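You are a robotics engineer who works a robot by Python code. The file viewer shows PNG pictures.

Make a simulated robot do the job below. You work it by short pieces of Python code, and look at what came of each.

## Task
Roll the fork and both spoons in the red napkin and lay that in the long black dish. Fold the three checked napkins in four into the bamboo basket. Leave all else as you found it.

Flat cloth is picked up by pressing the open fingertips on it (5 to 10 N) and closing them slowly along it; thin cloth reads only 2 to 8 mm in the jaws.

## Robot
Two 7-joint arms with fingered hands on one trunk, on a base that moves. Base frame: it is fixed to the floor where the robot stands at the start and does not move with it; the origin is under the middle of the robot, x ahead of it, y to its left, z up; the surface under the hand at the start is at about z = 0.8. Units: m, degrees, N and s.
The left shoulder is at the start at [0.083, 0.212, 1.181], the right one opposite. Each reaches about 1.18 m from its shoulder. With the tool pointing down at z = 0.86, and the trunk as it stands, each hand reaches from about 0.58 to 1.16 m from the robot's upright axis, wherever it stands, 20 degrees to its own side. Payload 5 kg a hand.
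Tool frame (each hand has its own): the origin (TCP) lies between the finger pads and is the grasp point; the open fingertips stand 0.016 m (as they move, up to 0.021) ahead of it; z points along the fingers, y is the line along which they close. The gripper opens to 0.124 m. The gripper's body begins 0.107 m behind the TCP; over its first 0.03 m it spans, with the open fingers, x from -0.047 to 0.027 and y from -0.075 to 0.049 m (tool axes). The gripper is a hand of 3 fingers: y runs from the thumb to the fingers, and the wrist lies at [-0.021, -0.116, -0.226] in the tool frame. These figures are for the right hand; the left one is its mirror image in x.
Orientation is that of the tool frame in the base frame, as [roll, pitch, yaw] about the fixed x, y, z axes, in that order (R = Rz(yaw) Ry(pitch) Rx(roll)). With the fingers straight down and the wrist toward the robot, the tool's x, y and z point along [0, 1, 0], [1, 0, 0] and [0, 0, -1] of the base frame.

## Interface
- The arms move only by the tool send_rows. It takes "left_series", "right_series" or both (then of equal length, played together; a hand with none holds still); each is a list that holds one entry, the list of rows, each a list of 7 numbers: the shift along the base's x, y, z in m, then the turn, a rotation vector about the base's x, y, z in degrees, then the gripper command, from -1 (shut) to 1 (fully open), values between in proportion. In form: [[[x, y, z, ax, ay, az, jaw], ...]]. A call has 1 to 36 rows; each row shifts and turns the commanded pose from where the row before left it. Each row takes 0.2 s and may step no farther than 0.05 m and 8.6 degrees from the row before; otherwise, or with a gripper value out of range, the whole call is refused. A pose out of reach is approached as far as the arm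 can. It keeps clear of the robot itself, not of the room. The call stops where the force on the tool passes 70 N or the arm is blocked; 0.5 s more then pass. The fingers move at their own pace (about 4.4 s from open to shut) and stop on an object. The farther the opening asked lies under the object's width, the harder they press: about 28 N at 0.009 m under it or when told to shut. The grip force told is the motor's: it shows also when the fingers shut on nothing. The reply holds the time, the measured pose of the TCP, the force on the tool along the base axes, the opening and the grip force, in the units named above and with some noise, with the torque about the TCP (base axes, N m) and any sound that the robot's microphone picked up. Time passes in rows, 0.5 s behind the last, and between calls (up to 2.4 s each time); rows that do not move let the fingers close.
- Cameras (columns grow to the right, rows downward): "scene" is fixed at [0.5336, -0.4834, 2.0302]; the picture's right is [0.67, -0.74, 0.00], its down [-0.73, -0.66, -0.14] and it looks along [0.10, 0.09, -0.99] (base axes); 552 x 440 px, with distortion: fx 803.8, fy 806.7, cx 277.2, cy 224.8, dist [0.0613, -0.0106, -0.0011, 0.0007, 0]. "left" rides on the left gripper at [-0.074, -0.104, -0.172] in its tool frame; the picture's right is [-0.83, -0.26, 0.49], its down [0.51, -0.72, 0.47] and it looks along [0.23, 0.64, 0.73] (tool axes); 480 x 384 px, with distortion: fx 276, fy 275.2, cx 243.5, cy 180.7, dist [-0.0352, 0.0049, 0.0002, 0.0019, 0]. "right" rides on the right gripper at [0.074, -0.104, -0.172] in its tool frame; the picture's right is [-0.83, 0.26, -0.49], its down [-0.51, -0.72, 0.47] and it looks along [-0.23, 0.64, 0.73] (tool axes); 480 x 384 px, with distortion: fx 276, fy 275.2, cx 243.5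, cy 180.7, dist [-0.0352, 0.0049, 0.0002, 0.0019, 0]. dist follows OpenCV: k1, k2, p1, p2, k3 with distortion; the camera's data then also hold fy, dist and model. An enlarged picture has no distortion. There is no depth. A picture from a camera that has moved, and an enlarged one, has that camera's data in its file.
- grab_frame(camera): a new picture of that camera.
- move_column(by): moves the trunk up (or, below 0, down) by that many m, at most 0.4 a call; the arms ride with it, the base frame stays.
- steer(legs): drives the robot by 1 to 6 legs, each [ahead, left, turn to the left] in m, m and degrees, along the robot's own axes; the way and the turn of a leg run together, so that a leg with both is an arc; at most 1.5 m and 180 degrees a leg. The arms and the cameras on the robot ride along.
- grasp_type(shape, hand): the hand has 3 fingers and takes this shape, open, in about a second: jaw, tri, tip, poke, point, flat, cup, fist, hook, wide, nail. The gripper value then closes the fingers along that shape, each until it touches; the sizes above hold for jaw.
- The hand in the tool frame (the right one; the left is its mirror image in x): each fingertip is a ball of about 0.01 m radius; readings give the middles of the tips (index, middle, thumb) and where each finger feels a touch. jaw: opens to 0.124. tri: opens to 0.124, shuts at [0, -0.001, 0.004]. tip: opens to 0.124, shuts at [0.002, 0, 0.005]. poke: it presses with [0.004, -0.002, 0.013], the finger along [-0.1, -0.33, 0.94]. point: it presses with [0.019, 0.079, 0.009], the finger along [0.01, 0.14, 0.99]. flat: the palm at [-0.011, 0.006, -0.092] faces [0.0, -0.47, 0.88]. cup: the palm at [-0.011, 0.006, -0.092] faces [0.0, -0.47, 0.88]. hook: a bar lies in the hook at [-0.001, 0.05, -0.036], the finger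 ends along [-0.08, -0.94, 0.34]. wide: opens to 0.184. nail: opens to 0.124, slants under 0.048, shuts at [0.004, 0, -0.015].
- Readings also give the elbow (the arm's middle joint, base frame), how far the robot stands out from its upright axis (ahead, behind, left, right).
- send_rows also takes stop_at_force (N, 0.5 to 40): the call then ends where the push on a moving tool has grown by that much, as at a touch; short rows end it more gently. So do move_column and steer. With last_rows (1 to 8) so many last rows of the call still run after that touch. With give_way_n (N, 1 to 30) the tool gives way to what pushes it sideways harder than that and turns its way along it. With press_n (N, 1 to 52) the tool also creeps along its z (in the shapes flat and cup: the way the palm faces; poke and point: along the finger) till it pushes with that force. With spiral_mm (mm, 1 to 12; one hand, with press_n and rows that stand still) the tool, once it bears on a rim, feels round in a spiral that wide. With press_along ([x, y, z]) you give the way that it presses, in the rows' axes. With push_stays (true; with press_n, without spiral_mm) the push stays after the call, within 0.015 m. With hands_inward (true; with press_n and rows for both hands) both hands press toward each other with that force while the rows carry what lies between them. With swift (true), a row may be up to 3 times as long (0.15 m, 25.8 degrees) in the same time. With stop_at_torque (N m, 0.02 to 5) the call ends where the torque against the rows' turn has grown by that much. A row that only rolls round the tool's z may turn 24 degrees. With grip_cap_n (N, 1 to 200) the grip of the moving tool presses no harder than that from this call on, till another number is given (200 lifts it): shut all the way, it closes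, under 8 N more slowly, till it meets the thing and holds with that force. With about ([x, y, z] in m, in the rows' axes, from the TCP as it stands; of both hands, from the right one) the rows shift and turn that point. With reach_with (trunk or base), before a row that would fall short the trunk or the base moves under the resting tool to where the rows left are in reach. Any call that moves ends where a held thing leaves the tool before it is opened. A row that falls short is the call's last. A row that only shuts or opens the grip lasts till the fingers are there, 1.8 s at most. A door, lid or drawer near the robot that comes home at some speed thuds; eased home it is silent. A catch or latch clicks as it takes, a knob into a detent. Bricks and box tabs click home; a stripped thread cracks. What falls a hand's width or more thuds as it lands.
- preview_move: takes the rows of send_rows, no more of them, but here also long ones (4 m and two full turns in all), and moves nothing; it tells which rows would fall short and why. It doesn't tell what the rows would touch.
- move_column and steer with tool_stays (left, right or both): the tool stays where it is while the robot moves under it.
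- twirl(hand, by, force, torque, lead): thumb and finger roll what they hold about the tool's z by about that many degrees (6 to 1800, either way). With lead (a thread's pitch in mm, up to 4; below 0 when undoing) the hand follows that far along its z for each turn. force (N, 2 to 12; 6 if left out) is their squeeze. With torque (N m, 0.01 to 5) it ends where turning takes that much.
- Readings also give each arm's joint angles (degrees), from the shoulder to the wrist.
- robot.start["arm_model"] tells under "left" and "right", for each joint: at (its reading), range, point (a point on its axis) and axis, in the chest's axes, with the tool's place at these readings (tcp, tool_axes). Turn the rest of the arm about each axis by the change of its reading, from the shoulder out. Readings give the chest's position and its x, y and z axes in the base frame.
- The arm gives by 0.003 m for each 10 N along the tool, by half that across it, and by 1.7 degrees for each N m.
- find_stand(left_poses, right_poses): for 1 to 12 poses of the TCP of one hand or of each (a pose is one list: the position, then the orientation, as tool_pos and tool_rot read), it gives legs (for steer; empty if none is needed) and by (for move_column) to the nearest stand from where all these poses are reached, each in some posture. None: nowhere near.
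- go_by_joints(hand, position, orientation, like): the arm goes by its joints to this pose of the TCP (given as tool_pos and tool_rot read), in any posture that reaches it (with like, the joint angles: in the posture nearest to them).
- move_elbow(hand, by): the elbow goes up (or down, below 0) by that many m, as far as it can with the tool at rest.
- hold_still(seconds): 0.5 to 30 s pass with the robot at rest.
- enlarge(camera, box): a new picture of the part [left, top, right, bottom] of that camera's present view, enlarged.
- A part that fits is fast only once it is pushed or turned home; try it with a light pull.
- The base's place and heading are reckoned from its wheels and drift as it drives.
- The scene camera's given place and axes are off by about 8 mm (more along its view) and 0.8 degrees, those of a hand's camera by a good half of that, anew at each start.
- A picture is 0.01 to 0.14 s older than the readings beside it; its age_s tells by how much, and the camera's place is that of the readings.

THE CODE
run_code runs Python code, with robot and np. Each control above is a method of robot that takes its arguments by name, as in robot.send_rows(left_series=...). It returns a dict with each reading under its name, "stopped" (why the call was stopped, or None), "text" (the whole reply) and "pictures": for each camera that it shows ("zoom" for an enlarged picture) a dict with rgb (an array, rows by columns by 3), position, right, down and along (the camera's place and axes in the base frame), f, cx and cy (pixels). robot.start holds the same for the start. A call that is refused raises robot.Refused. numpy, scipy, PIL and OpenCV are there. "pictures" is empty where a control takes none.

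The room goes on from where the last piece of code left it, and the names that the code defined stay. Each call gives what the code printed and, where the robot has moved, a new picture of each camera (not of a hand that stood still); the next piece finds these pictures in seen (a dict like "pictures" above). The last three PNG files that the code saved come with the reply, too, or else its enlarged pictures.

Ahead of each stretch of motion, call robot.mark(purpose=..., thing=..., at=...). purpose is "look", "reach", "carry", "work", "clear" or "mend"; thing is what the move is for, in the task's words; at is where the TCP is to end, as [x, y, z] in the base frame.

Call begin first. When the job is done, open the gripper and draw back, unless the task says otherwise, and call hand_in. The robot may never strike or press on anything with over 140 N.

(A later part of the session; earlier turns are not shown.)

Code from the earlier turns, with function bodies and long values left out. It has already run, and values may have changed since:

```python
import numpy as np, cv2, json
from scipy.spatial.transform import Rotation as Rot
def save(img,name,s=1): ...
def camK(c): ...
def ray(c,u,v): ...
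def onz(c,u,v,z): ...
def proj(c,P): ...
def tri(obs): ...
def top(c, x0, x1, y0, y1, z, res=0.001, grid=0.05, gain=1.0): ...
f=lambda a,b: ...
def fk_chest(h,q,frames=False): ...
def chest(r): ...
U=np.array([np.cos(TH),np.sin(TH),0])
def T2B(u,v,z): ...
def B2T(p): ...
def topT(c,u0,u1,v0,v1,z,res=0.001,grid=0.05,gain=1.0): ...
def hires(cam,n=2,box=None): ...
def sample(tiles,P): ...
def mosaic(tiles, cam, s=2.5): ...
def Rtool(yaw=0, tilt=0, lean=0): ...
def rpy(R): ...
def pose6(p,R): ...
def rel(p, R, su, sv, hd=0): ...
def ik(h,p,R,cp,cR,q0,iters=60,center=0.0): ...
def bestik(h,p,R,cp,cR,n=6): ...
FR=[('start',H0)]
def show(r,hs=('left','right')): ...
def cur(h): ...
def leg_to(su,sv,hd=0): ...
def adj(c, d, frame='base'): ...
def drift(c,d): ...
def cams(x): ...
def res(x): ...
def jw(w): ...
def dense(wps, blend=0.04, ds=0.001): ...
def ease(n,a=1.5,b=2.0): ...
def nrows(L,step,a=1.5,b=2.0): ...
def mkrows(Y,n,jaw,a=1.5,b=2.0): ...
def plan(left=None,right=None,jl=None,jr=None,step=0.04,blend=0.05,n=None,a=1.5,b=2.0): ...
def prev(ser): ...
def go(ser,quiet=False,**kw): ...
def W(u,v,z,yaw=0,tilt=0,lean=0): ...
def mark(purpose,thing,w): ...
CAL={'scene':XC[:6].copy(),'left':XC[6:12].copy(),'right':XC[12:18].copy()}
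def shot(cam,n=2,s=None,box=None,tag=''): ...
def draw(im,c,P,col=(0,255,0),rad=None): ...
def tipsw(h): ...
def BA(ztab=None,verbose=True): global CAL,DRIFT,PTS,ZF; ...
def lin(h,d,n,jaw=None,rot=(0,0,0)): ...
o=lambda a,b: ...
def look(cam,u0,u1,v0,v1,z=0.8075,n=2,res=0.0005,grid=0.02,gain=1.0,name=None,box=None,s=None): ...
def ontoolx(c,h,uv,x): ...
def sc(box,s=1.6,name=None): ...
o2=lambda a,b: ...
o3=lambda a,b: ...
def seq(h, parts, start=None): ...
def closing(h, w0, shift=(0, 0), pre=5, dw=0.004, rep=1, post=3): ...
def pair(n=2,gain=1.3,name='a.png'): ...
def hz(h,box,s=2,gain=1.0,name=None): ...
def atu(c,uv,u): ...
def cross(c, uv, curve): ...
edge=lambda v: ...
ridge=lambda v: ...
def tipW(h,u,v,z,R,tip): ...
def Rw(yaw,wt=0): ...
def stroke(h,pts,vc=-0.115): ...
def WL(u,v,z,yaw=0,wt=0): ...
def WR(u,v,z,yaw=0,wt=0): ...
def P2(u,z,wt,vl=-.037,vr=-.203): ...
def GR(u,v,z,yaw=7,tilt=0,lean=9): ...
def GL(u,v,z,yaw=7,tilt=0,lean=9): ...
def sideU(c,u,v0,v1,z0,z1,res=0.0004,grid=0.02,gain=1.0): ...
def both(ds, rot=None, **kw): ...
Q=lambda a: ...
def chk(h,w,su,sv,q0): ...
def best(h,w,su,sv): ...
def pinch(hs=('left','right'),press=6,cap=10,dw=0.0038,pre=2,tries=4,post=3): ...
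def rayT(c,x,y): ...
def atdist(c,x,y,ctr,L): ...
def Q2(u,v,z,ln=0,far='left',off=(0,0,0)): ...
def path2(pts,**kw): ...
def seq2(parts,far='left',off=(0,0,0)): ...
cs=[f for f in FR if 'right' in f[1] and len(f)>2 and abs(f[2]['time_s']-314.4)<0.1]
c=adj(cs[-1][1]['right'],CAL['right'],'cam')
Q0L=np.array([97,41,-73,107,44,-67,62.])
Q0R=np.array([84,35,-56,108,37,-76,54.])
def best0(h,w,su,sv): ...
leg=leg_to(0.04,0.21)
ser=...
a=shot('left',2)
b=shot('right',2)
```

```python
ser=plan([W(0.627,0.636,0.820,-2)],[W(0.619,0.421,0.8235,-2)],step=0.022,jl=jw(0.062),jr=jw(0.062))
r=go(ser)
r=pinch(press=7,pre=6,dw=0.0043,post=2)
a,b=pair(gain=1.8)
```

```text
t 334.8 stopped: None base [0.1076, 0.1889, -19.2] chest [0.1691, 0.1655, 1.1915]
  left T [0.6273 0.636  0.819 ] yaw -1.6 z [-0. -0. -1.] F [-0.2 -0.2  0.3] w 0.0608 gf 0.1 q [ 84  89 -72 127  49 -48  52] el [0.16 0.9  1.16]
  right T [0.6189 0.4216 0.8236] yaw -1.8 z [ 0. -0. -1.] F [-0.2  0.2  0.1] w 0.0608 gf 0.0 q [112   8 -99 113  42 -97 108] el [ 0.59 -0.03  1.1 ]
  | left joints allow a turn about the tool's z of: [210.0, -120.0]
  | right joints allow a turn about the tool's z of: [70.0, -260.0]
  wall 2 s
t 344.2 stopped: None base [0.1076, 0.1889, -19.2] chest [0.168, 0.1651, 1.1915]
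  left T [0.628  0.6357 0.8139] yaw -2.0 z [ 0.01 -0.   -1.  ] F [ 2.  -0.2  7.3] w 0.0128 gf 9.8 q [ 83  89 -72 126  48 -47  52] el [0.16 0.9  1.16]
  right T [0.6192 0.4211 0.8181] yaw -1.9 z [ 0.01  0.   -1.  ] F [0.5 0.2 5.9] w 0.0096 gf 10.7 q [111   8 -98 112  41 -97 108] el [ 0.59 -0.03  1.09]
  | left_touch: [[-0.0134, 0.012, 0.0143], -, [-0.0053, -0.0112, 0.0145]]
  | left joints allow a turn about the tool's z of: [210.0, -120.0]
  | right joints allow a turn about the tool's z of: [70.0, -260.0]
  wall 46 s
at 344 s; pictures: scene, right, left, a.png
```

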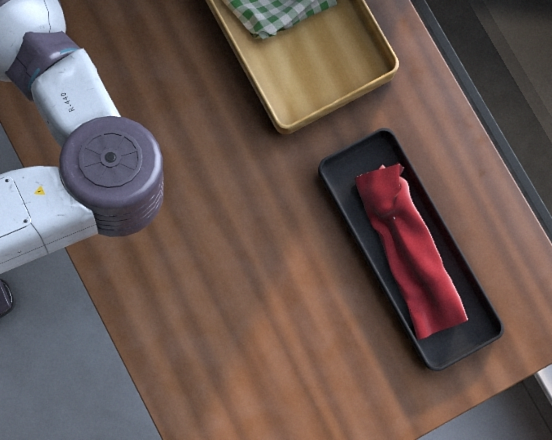

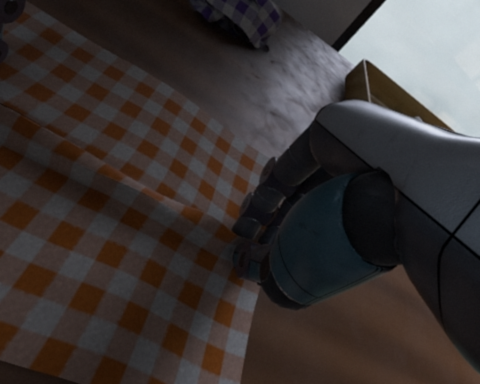

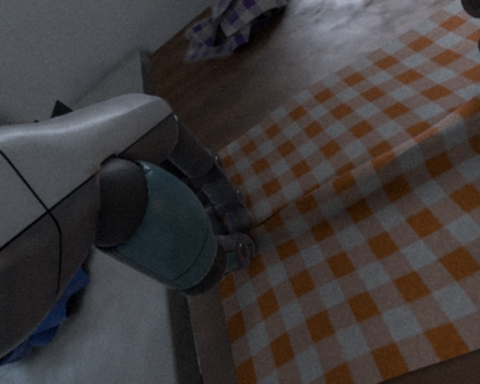

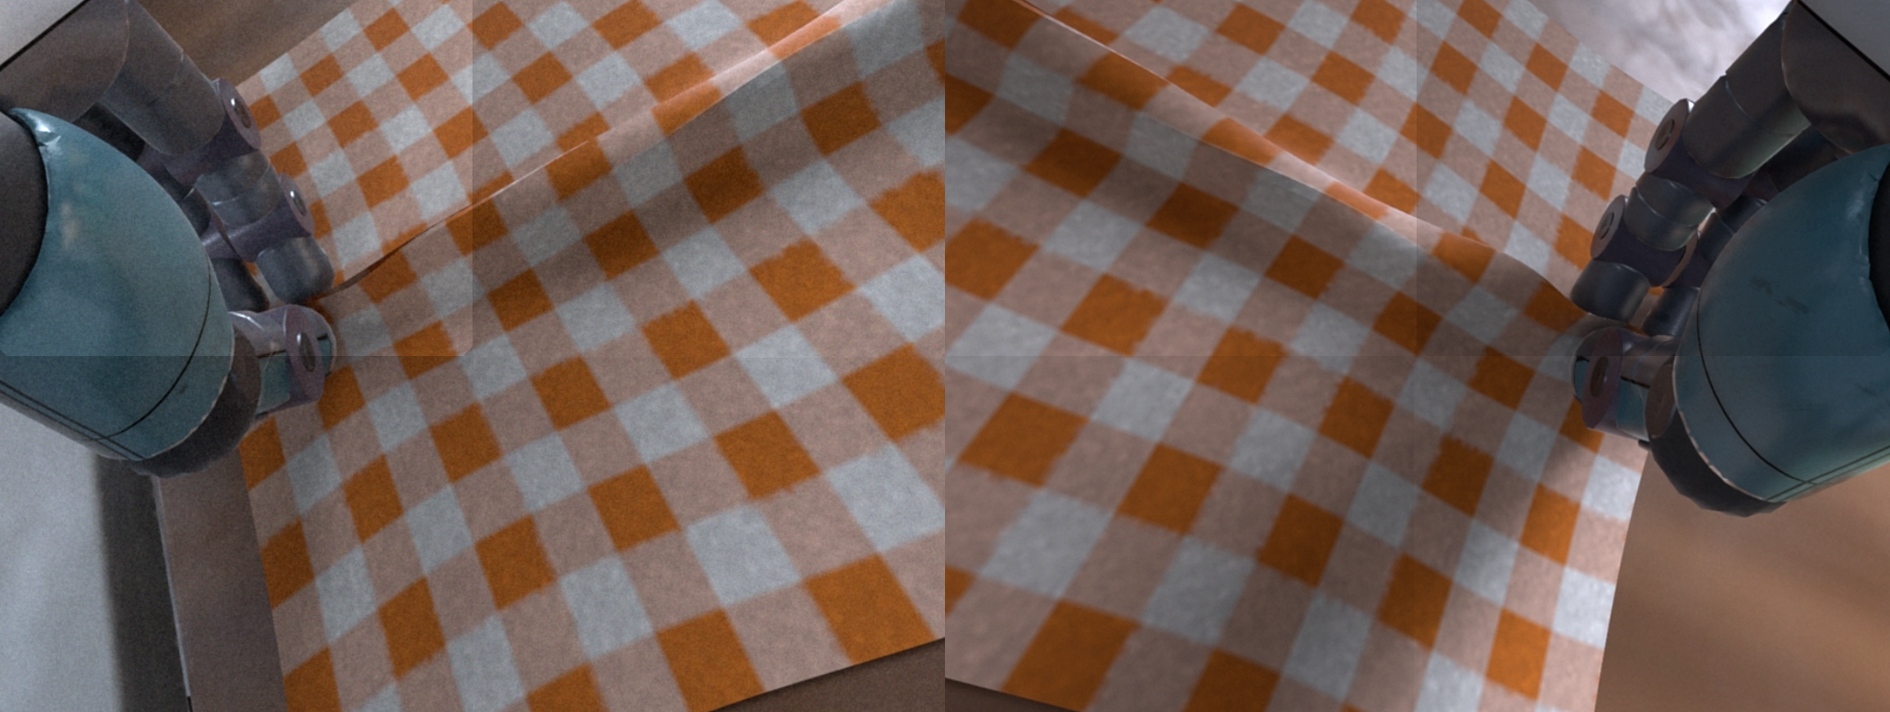

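```python
mark('work','orange checked napkin',W(0.76,0.42,0.826))
ser={h+'_series':[lin(h,(0,0,0.001),3,-1.0)+lin(h,(0,0,0.016),4,-1.0)+lin(h,(0,0,0.016),2,-1.0)] for h in ('left','right')}
r=go(ser)
a,b=pair(gain=1.8)
```

```text
t 346.5 stopped: None base [0.1076, 0.1889, -19.2] chest [0.1691, 0.1654, 1.1912]
  left T [0.6265 0.6362 0.843 ] yaw -2.1 z [-0. -0. -1.] F [-0.1 -0.3 -0.3] w 0.0125 gf 9.9 q [ 85  90 -70 128  52 -50  50] el [0.15 0.9  1.17]
  right T [0.6187 0.421  0.8473] yaw -1.9 z [-0. -0. -1.] F [-0.3  0.1 -0.4] w 0.0096 gf 9.8 q [113   8 -96 114  44 -98 107] el [ 0.6  -0.03  1.1 ]
  | left joints allow a turn about the tool's z of: [210.0, -120.0]
  | right joints allow a turn about the tool's z of: [70.0, -260.0]
  wall 12 s
at 347 s; pictures: scene, right, left, a.png
```

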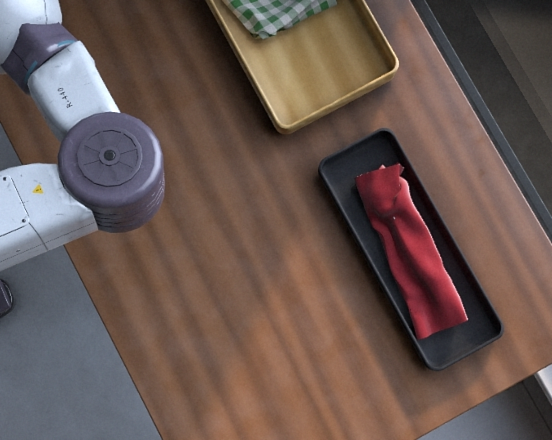

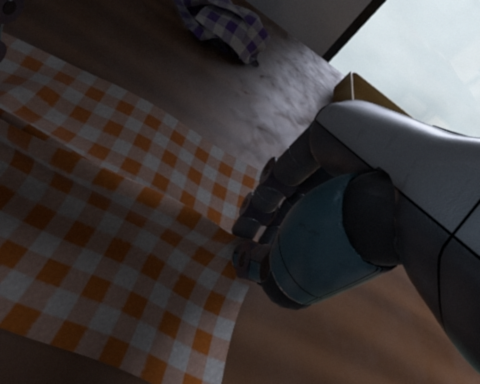

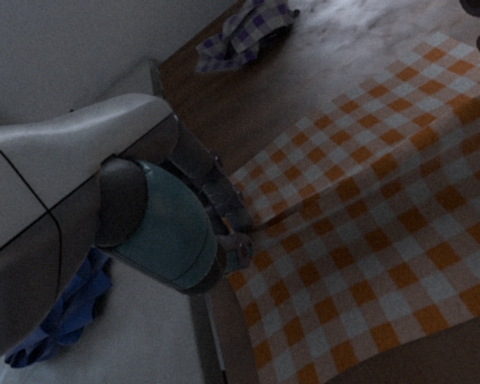

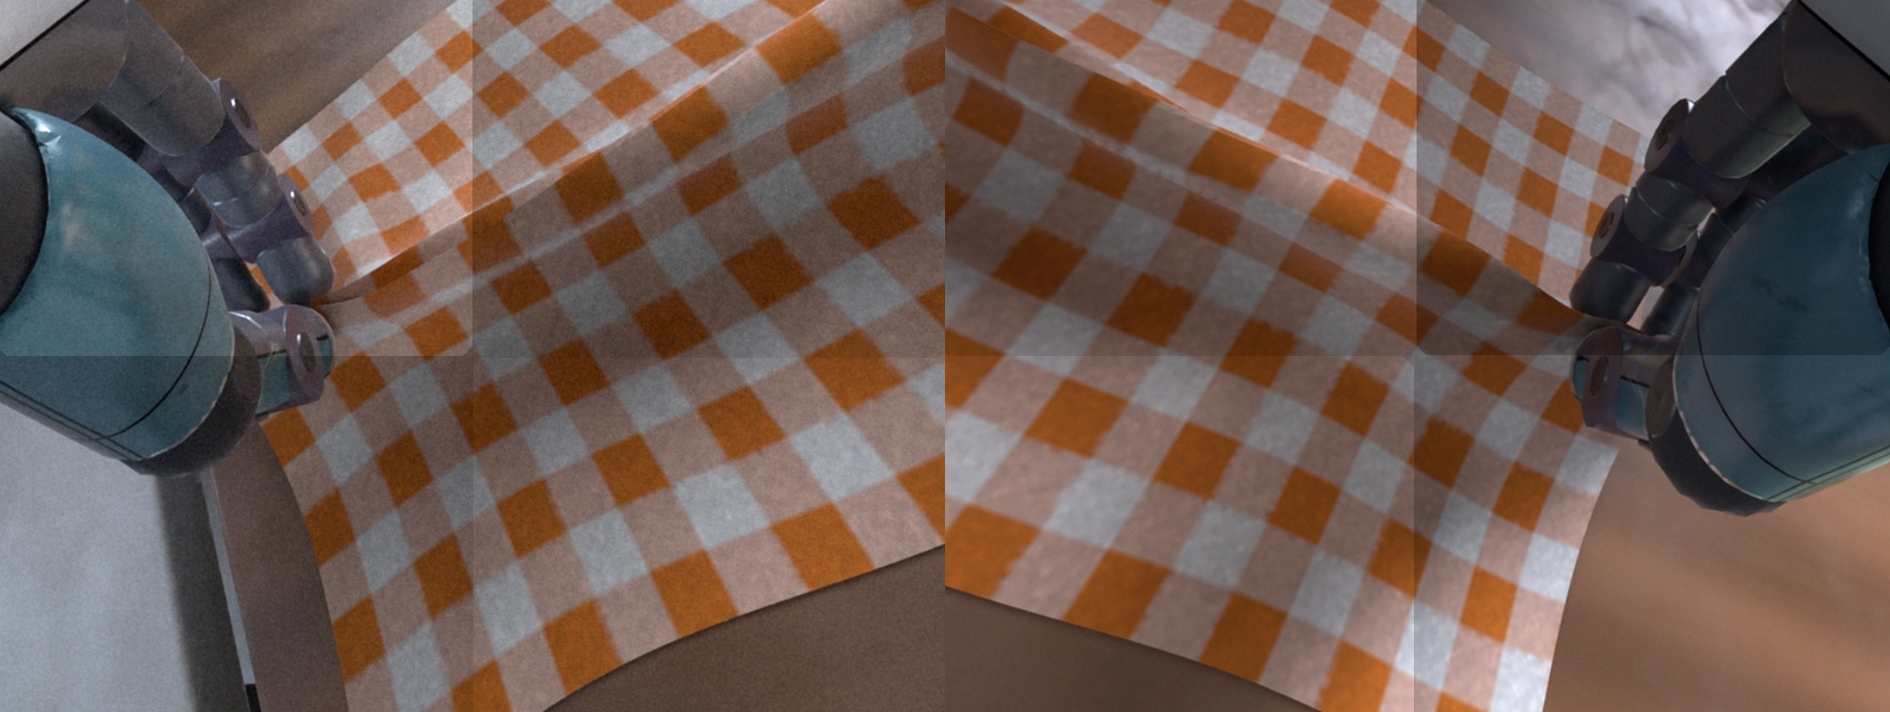

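```python
ser={h+'_series':[lin(h,(0,0,0.01),1)+lin(h,(0,0,0.084),6)+lin(h,(0,0,0.012),2)] for h in ('left','right')}
r=go(ser)
a=shot('left',2); b=shot('right',2)
save(np.clip(np.concatenate([a['rgb'],b['rgb']],1)*1.9,0,255),'a.png')
```

```text
t 348.7 stopped: None base [0.1076, 0.1889, -19.2] chest [0.1691, 0.1653, 1.1915]
  left T [0.6271 0.6359 0.9494] yaw -2.1 z [-0. -0. -1.] F [-0.2 -0.2 -0.2] w 0.0125 gf 9.8 q [ 91  92 -61 130  66 -59  43] el [0.14 0.9  1.19]
  right T [0.6185 0.4208 0.9539] yaw -1.8 z [ 0. -0. -1.] F [-0.3  0.1 -0.2] w 0.0045 gf 10.4 q [ 122    8  -91  115   55 -101  106] el [ 0.6  -0.03  1.19]
  | left joints allow a turn about the tool's z of: [210.0, -70.0]
  | right joints allow a turn about the tool's z of: [70.0, -260.0]
  wall 12 s
at 349 s; pictures: scene, right, left, a.png
```

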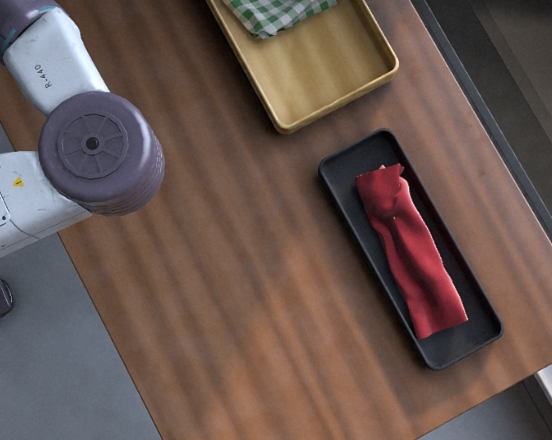

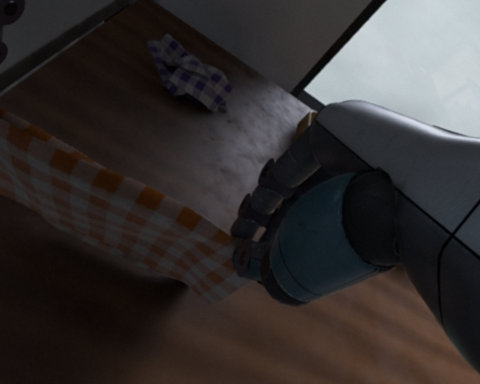

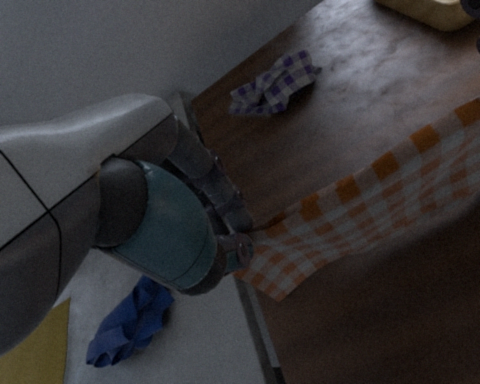

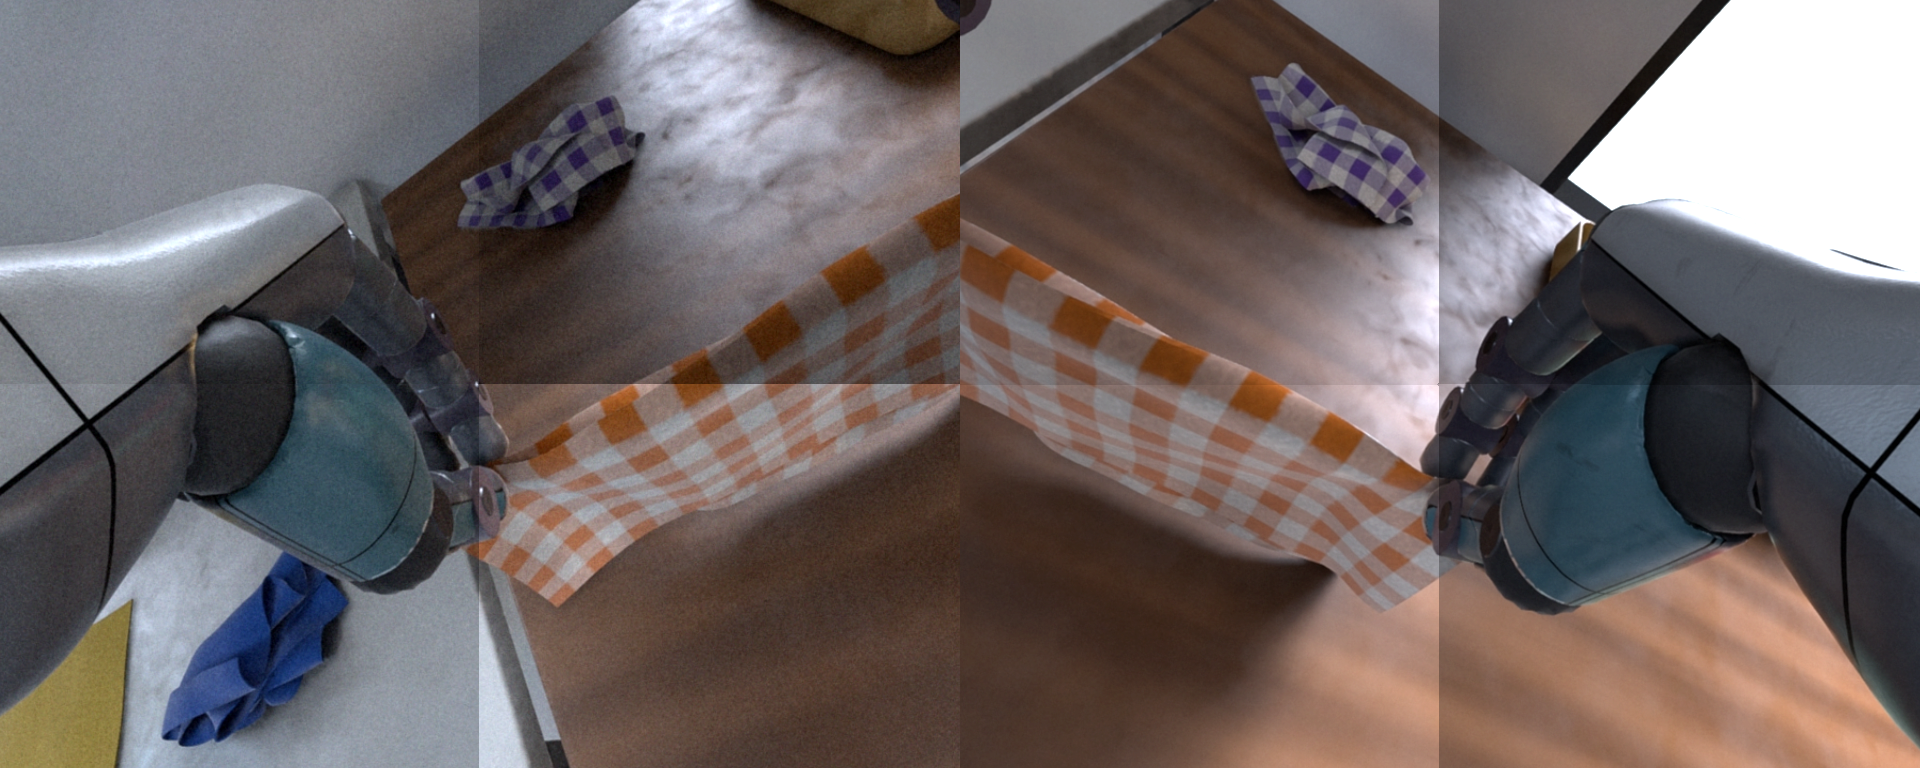

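```python
vl,vr=0.6365,0.4205
ser=plan([W(0.648,vl,0.952,-1,3),W(0.775,vl,0.826,0,14)],[W(0.643,vr,0.957,-1,3),W(0.777,vr,0.829,0,14)],step=0.014,blend=0.02)
r=prev(ser)
if 'every row is in reach' in r['text']:
    r=go(ser)
    a=shot('left',2); b=shot('right',2)
    save(np.clip(np.concatenate([a['rgb'],b['rgb']],1)*1.7,0,255),'a.png')
    save(np.concatenate([topT(a,0.58,0.86,0.34,0.72,0.806,res=0.0005,grid=0.02,gain=1.7),topT(b,0.58,0.86,0.34,0.72,0.809,res=0.0005,grid=0.02,gain=1.7)],1),'b.png')
```

```text
preview [17, 17] every row is in reach
left fingertips at the last pose, as now bent (base frame): [[0.95, 0.332, 0.819], [0.96, 0.353, 0.819], [0.935, 0.345, 0.826]]
right fingertips at the last pose, as now bent (base frame): [[0.885, 0.144, 0.823], [0.876, 0.121, 0.823], [0.866, 0.142, 0.829]]
t 353.2 stopped: None base [0.1076, 0.1889, -19.2] chest [0.1692, 0.1655, 1.1916]
  left T [0.7753 0.6372 0.8251] yaw 0.3 z [-0.24  0.   -0.97] F [-0.2 -0.1  0.3] w 0.0125 gf 10.2 q [ 92  67 -66 100  66 -69  33] el [0.32 0.85 1.09]
  right T [0.777  0.421  0.8294] yaw -0.3 z [-0.24  0.   -0.97] F [-0.3 -0.2 -0.1] w 0.0045 gf 10.5 q [113   7 -92  85  59 -82  81] el [ 0.6  -0.03  1.11]
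  | left joints allow a turn about the tool's z of: [180.0, -160.0]
  | right joints allow a turn about the tool's z of: [100.0, -150.0]
  wall 21 s
at 353 s; pictures: scene, right, left, a.png, b.png
```

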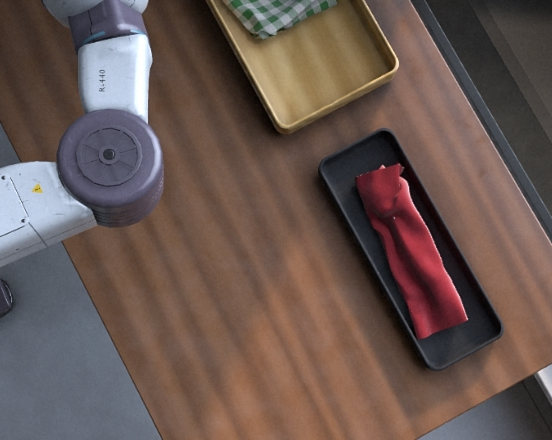

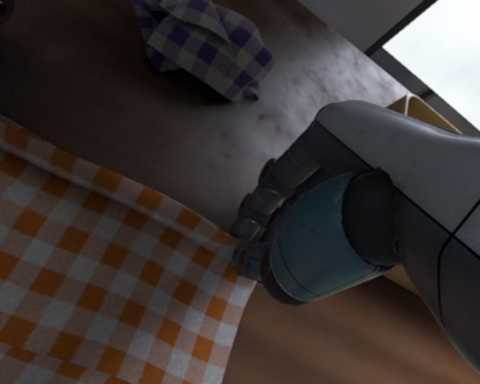

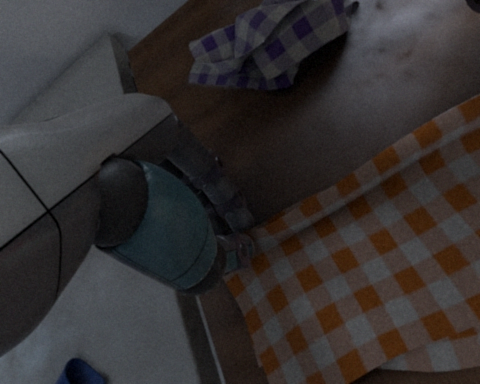

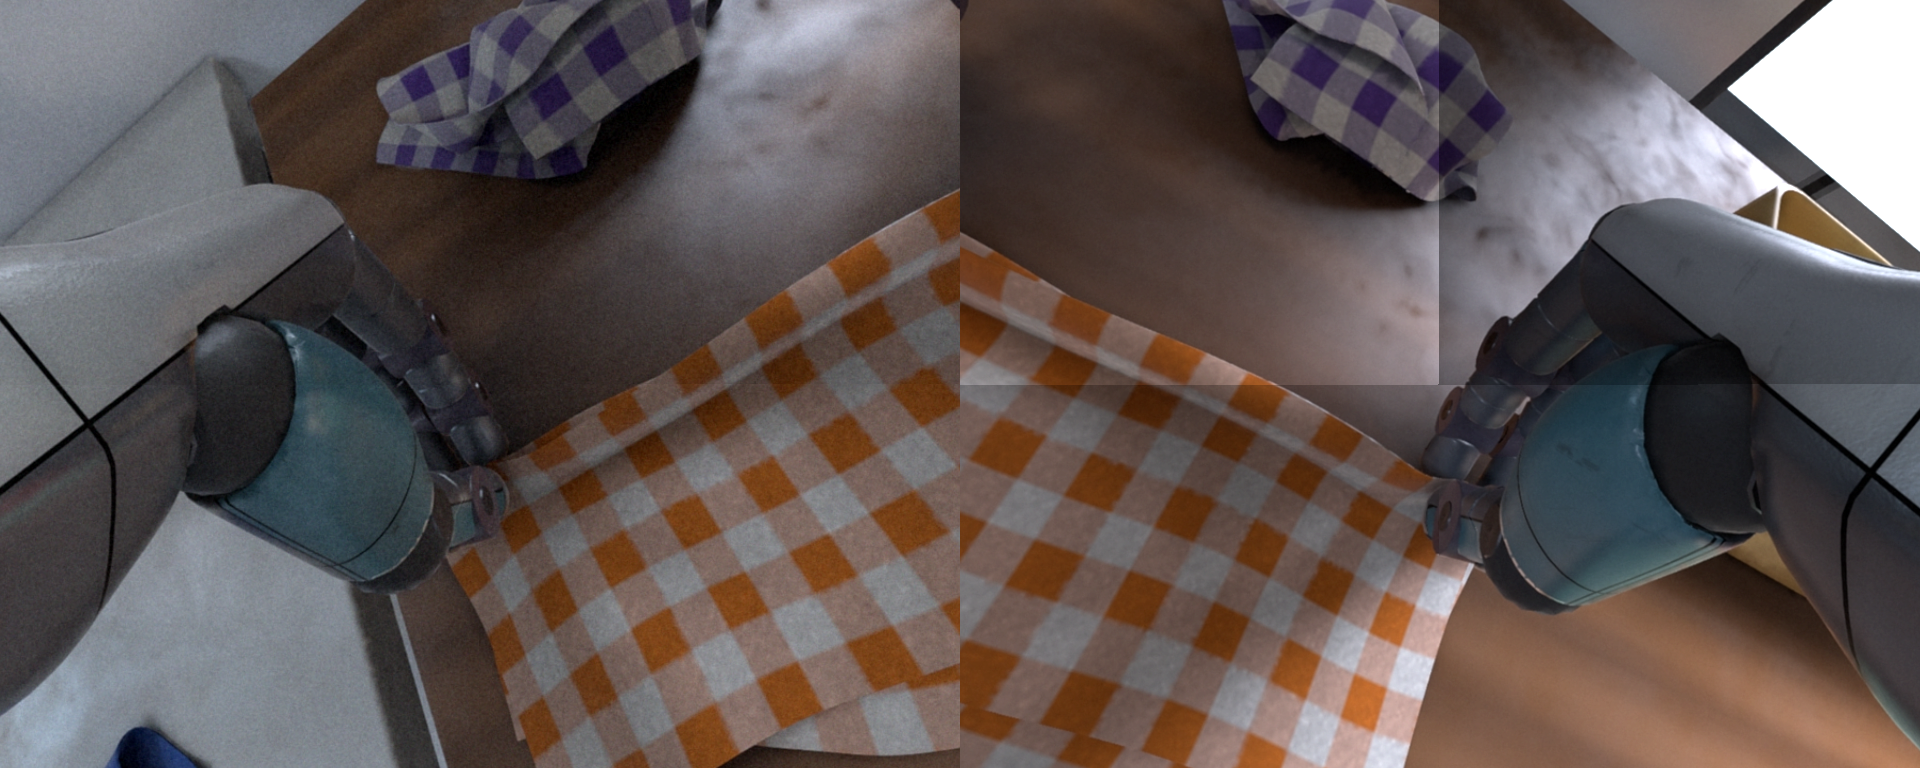

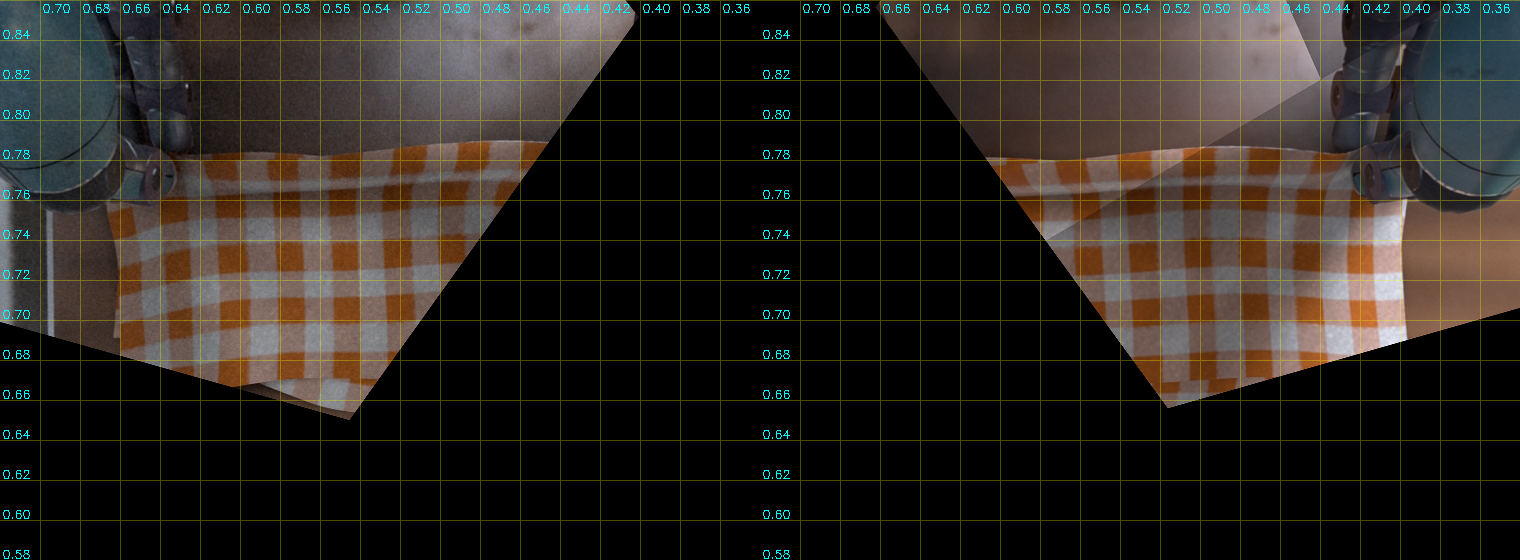

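```python
mark('clear','orange checked napkin',W(0.76,vr,0.91))
ser={}
for h,v_,u_,dz,v2 in (('left',vl,0.775,-0.004,vl),('right',vr,0.777,0,vr)):
    ser[h+'_series']=[seq(h,[([W(u_+0.003,v_,0.829+dz,0,11)],jw(0.028),3),([W(u_+0.02,v_,0.827+dz,0,3)],jw(0.028),3),([W(u_+0.04,v_,0.826+dz,0,0)],jw(0.028),3),([W(u_+0.04,v_,0.86+dz,0,0)],jw(0.04),2),([W(u_+0.0,v2,0.905+dz,0,6),W(u_-0.05,v2,0.915+dz,0,10)],jw(0.07),5)])]
r=go(ser)
a=shot('left',2); b=shot('right',2)
save(np.clip(np.concatenate([a['rgb'],b['rgb']],1)*1.7,0,255),'a.png')
save(np.concatenate([topT(a,0.58,0.86,0.34,0.72,0.806,res=0.0005,grid=0.02,gain=1.7),topT(b,0.58,0.86,0.34,0.72,0.809,res=0.0005,grid=0.02,gain=1.7)],1),'b.png')
```

```text
t 357.0 stopped: None base [0.1076, 0.1889, -19.2] chest [0.1693, 0.1653, 1.1916]
  left T [0.7247 0.6365 0.9112] yaw -0.2 z [-0.18  0.   -0.98] F [-0.3  0.1 -0.1] w 0.0669 gf 0.1 q [ 95  75 -63 111  69 -72  36] el [0.27 0.88 1.13]
  right T [0.7275 0.4202 0.9151] yaw -0.1 z [-0.18  0.   -0.98] F [-0.6  0.1 -0.1] w 0.0698 gf 0.0 q [119   9 -90  97  61 -89  88] el [ 0.6  -0.04  1.16]
  | left joints allow a turn about the tool's z of: [190.0, -150.0]
  | right joints allow a turn about the tool's z of: [120.0, -220.0]
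  wall 15 s
at 357 s; pictures: scene, right, left, a.png, b.png
```

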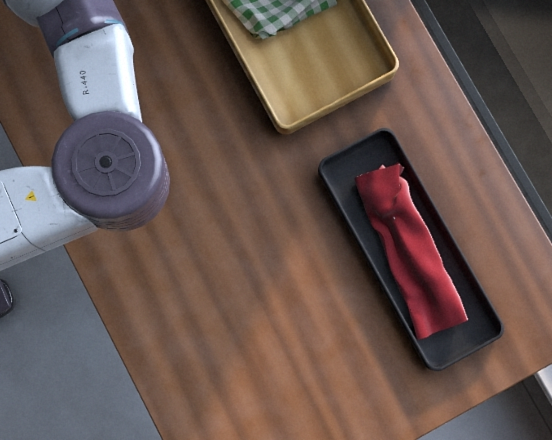

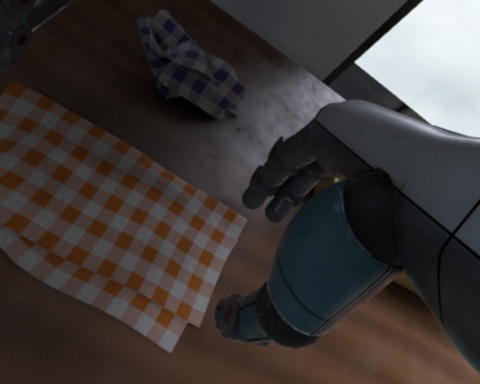

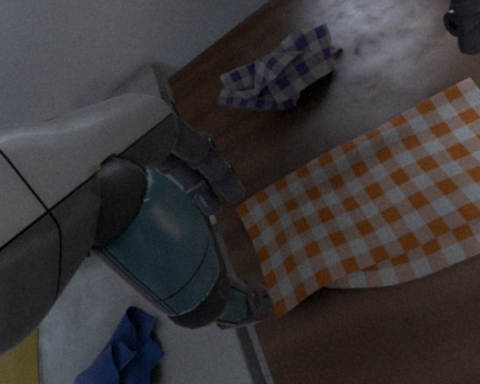

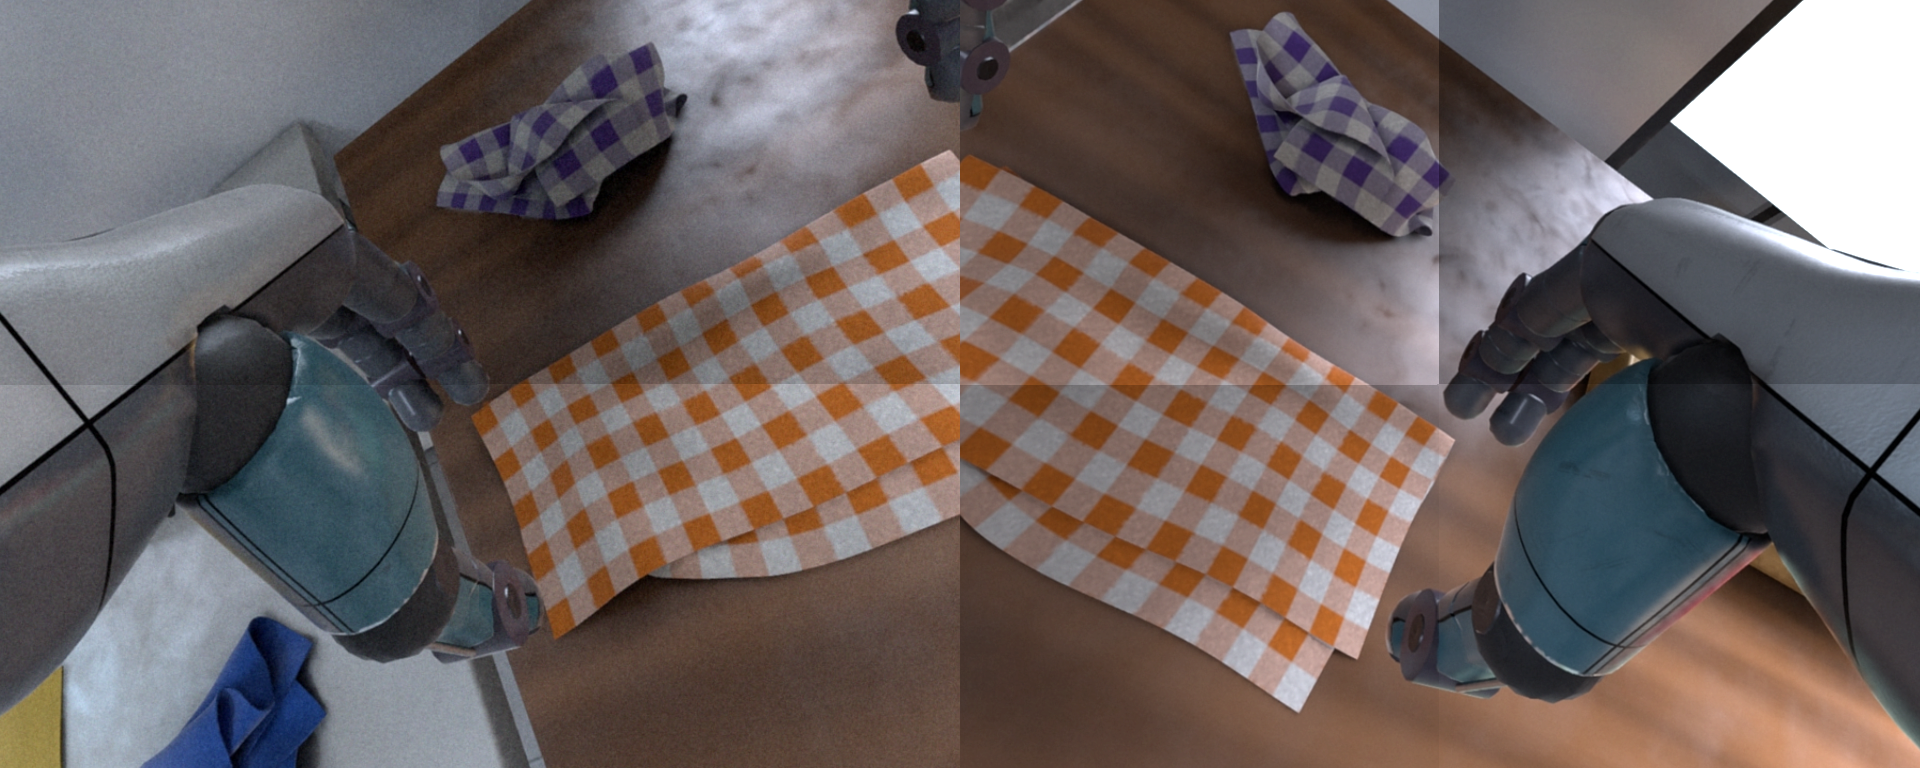

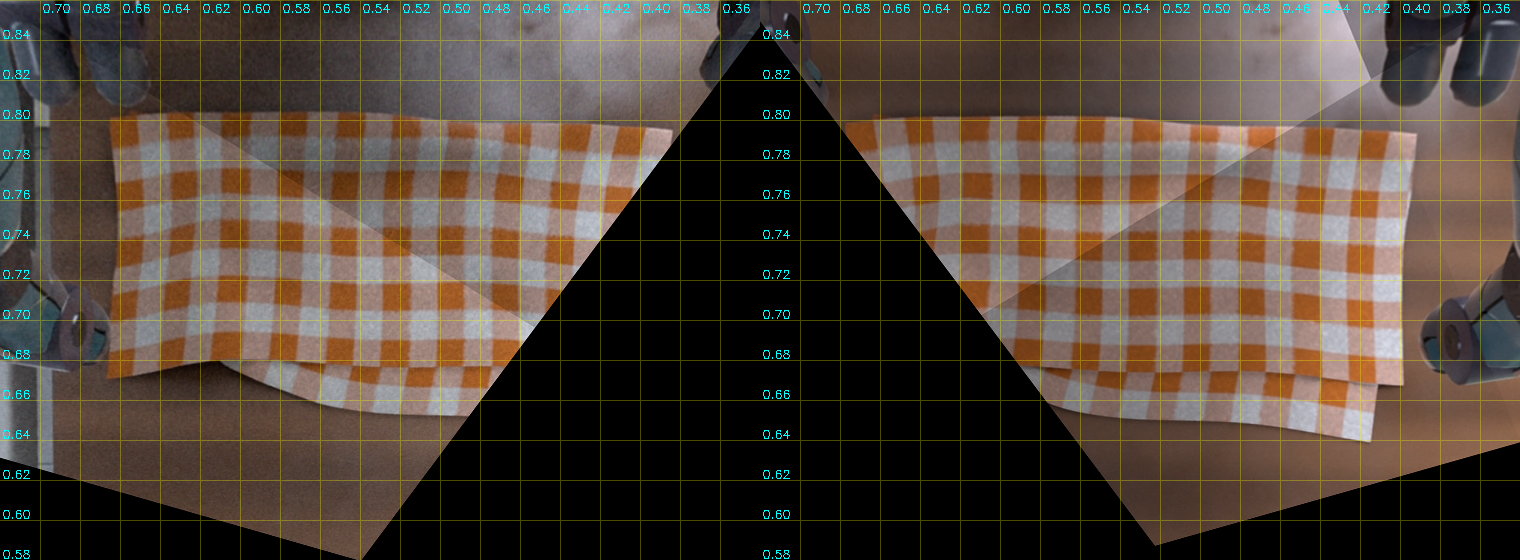

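```python
def TH_(u,v,z,yaw,tilt=-12,loc=(0,-0.0307,0.003)):
    R=Rtool(yaw,tilt); return (T2B(u,v,z)-R@np.array(loc),R)
mark('mend','orange checked napkin',TH_(0.68,0.402,0.816,90))
ser=plan([TH_(0.681,0.655,0.842,-90)],[TH_(0.681,0.402,0.846,90)],jl=jw(0.04),jr=jw(0.04))
r=prev(ser)
if 'every row is in reach' in r['text']:
    r=go(ser)
    for h in ('left','right'): print([B2T(t).round(4) for t in tipsw(h)])
    a=shot('left',3); b=shot('right',3)
    save(np.concatenate([topT(a,0.60,0.82,0.36,0.72,0.8045,res=0.0004,grid=0.01,gain=1.9),topT(b,0.60,0.82,0.36,0.72,0.808,res=0.0004,grid=0.01,gain=1.9)],0),'b.png')
```

```text
preview [15, 15] every row is in reach
left fingertips at the last pose, as now bent (base frame): [[0.828, 0.324, 0.856], [0.85, 0.317, 0.856], [0.865, 0.405, 0.838]]
right fingertips at the last pose, as now bent (base frame): [[0.793, 0.226, 0.86], [0.816, 0.218, 0.86], [0.771, 0.14, 0.842]]
t 360.4 stopped: None base [0.1076, 0.1889, -19.2] chest [0.1689, 0.1654, 1.1916]
  left T [0.6808 0.6254 0.8524] yaw -89.9 z [-0.   -0.21 -0.98] F [-0.3 -0.2  0.1] w 0.0413 gf 0.1 q [ 83  72 -58  91 128 -75 -83] el [0.27 0.87 1.09]
  right T [0.6811 0.4324 0.8556] yaw 90.0 z [ 0.    0.21 -0.98] F [ 0.  -0.4 -0.2] w 0.039 gf 0.1 q [110  22 -91  99  94 -39 -21] el [ 0.57 -0.15  1.09]
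  | left joints allow a turn about the tool's z of: [110.0, -220.0]
  | right joints allow a turn about the tool's z of: [170.0, -160.0]
  wall 3 s
[array([0.6734, 0.5949, 0.8545]), array([0.6959, 0.5957, 0.8541]), array([0.6807, 0.655 , 0.8433])]
[array([0.673 , 0.4615, 0.8565]), array([0.695 , 0.4629, 0.8563]), array([0.6807, 0.4032, 0.8454])]
at 360 s; pictures: scene, right, left, b.png
```

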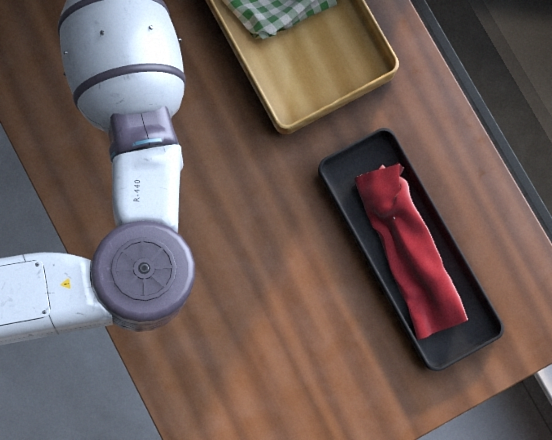

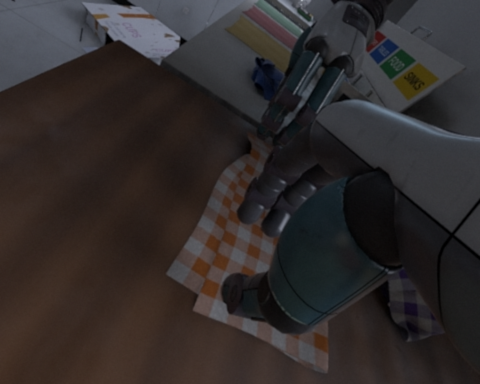

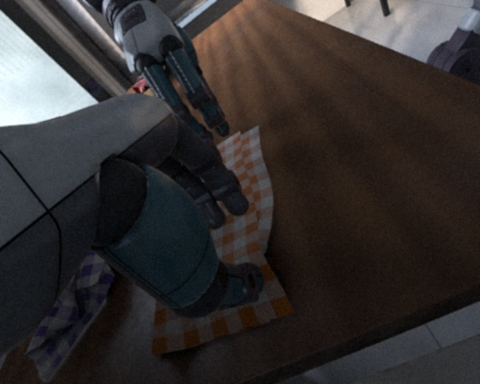

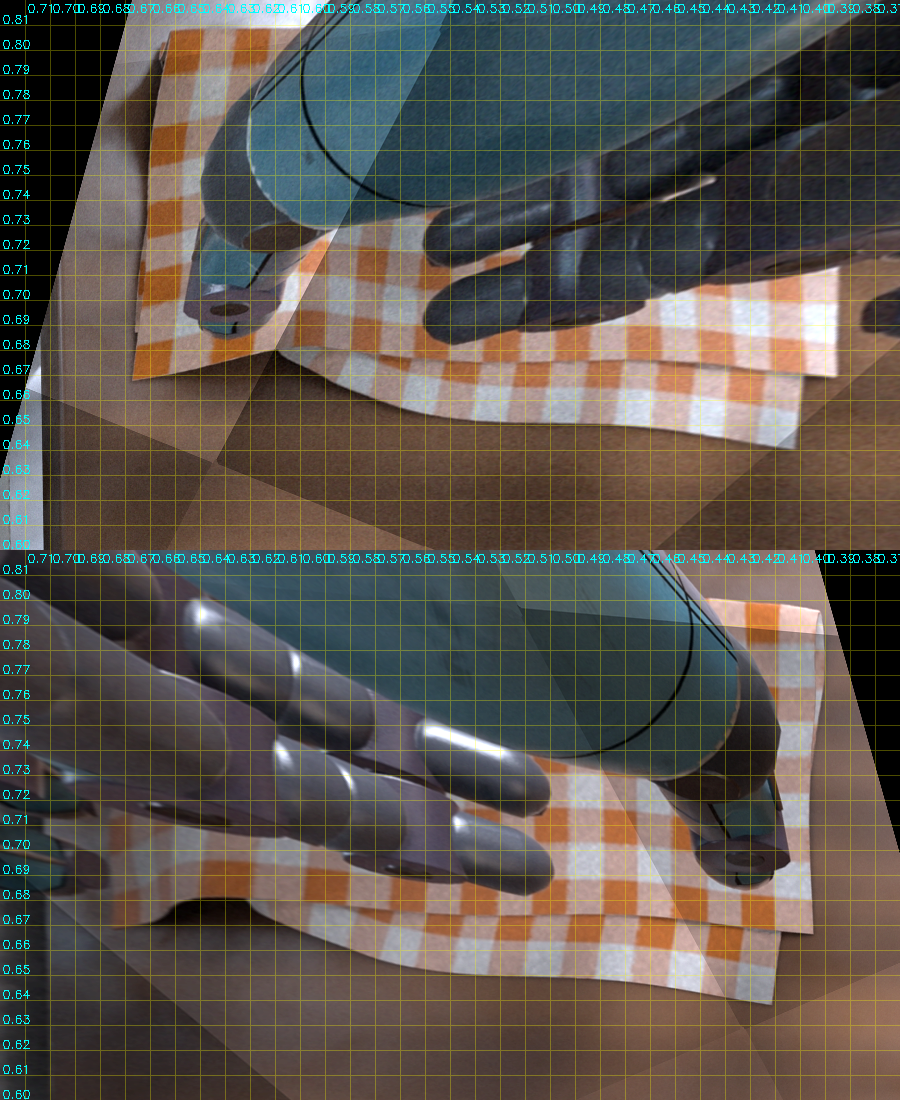

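```python
ser=plan([TH_(0.676,0.658,0.8155,-90)],[TH_(0.675,0.3992,0.8195,90)],step=0.012)
r=go(ser)
ser={h+'_series':[lin(h,(0,0,0),5)+lin(h,(-0.027,sg*0.004,0),7)] for h,sg in (('left',1),('right',-1))}
r=go(ser,press_n=3,press_along=[0,0,-1])
for h in ('left','right'): print([B2T(t).round(4) for t in tipsw(h)])
a=shot('left',2); b=shot('right',2)
save(np.concatenate([topT(a,0.60,0.82,0.36,0.72,0.8045,res=0.0004,grid=0.02,gain=1.9),topT(b,0.60,0.82,0.36,0.72,0.808,res=0.0004,grid=0.02,gain=1.9)],0),'b.png')
```

```text
t 361.8 stopped: None base [0.1076, 0.1889, -19.2] chest [0.1688, 0.1655, 1.1916]
  left T [0.6758 0.628  0.8242] yaw -89.8 z [-0.   -0.21 -0.98] F [-0.1 -0.3  0.3] w 0.0413 gf 0.1 q [ 80  72 -58  90 128 -74 -85] el [0.27 0.87 1.08]
  right T [0.675  0.4283 0.8291] yaw 89.9 z [ 0.    0.21 -0.98] F [ 0.  -0.4 -0.1] w 0.039 gf 0.0 q [108  23 -92  99  92 -38 -21] el [ 0.56 -0.15  1.07]
  | left joints allow a turn about the tool's z of: [110.0, -220.0]
  | right joints allow a turn about the tool's z of: [170.0, -160.0]
  wall 3 s
t 364.7 stopped: None base [0.1076, 0.1889, -19.2] chest [0.1684, 0.1653, 1.1917]
  left T [0.6495 0.6324 0.8236] yaw -89.8 z [-0.   -0.21 -0.98] F [ 0.3 -0.1  3.8] w 0.04 gf 0.1 q [ 78  76 -57  94 129 -72 -86] el [0.24 0.88 1.09]
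  right T [0.6488 0.4236 0.8269] yaw 90.0 z [ 0.01  0.2  -0.98] F [1.3 0.  3.7] w 0.0394 gf 0.1 q [107  24 -93 103  88 -37 -16] el [ 0.56 -0.16  1.07]
  | left_touch: [-, -, [-0.0055, -0.0354, 0.0175]]
  | right_touch: [-, -, [0.0057, -0.0354, 0.0162]]
  | left joints allow a turn about the tool's z of: [110.0, -220.0]
  | right joints allow a turn about the tool's z of: [170.0, -170.0]
  wall 12 s
[array([0.6421, 0.6019, 0.8256]), array([0.6646, 0.6027, 0.8252]), array([0.6492, 0.6621, 0.8134])]
[array([0.6408, 0.4527, 0.8276]), array([0.6628, 0.4541, 0.8275]), array([0.6486, 0.3949, 0.8167])]
at 365 s; pictures: scene, right, left, b.png
```

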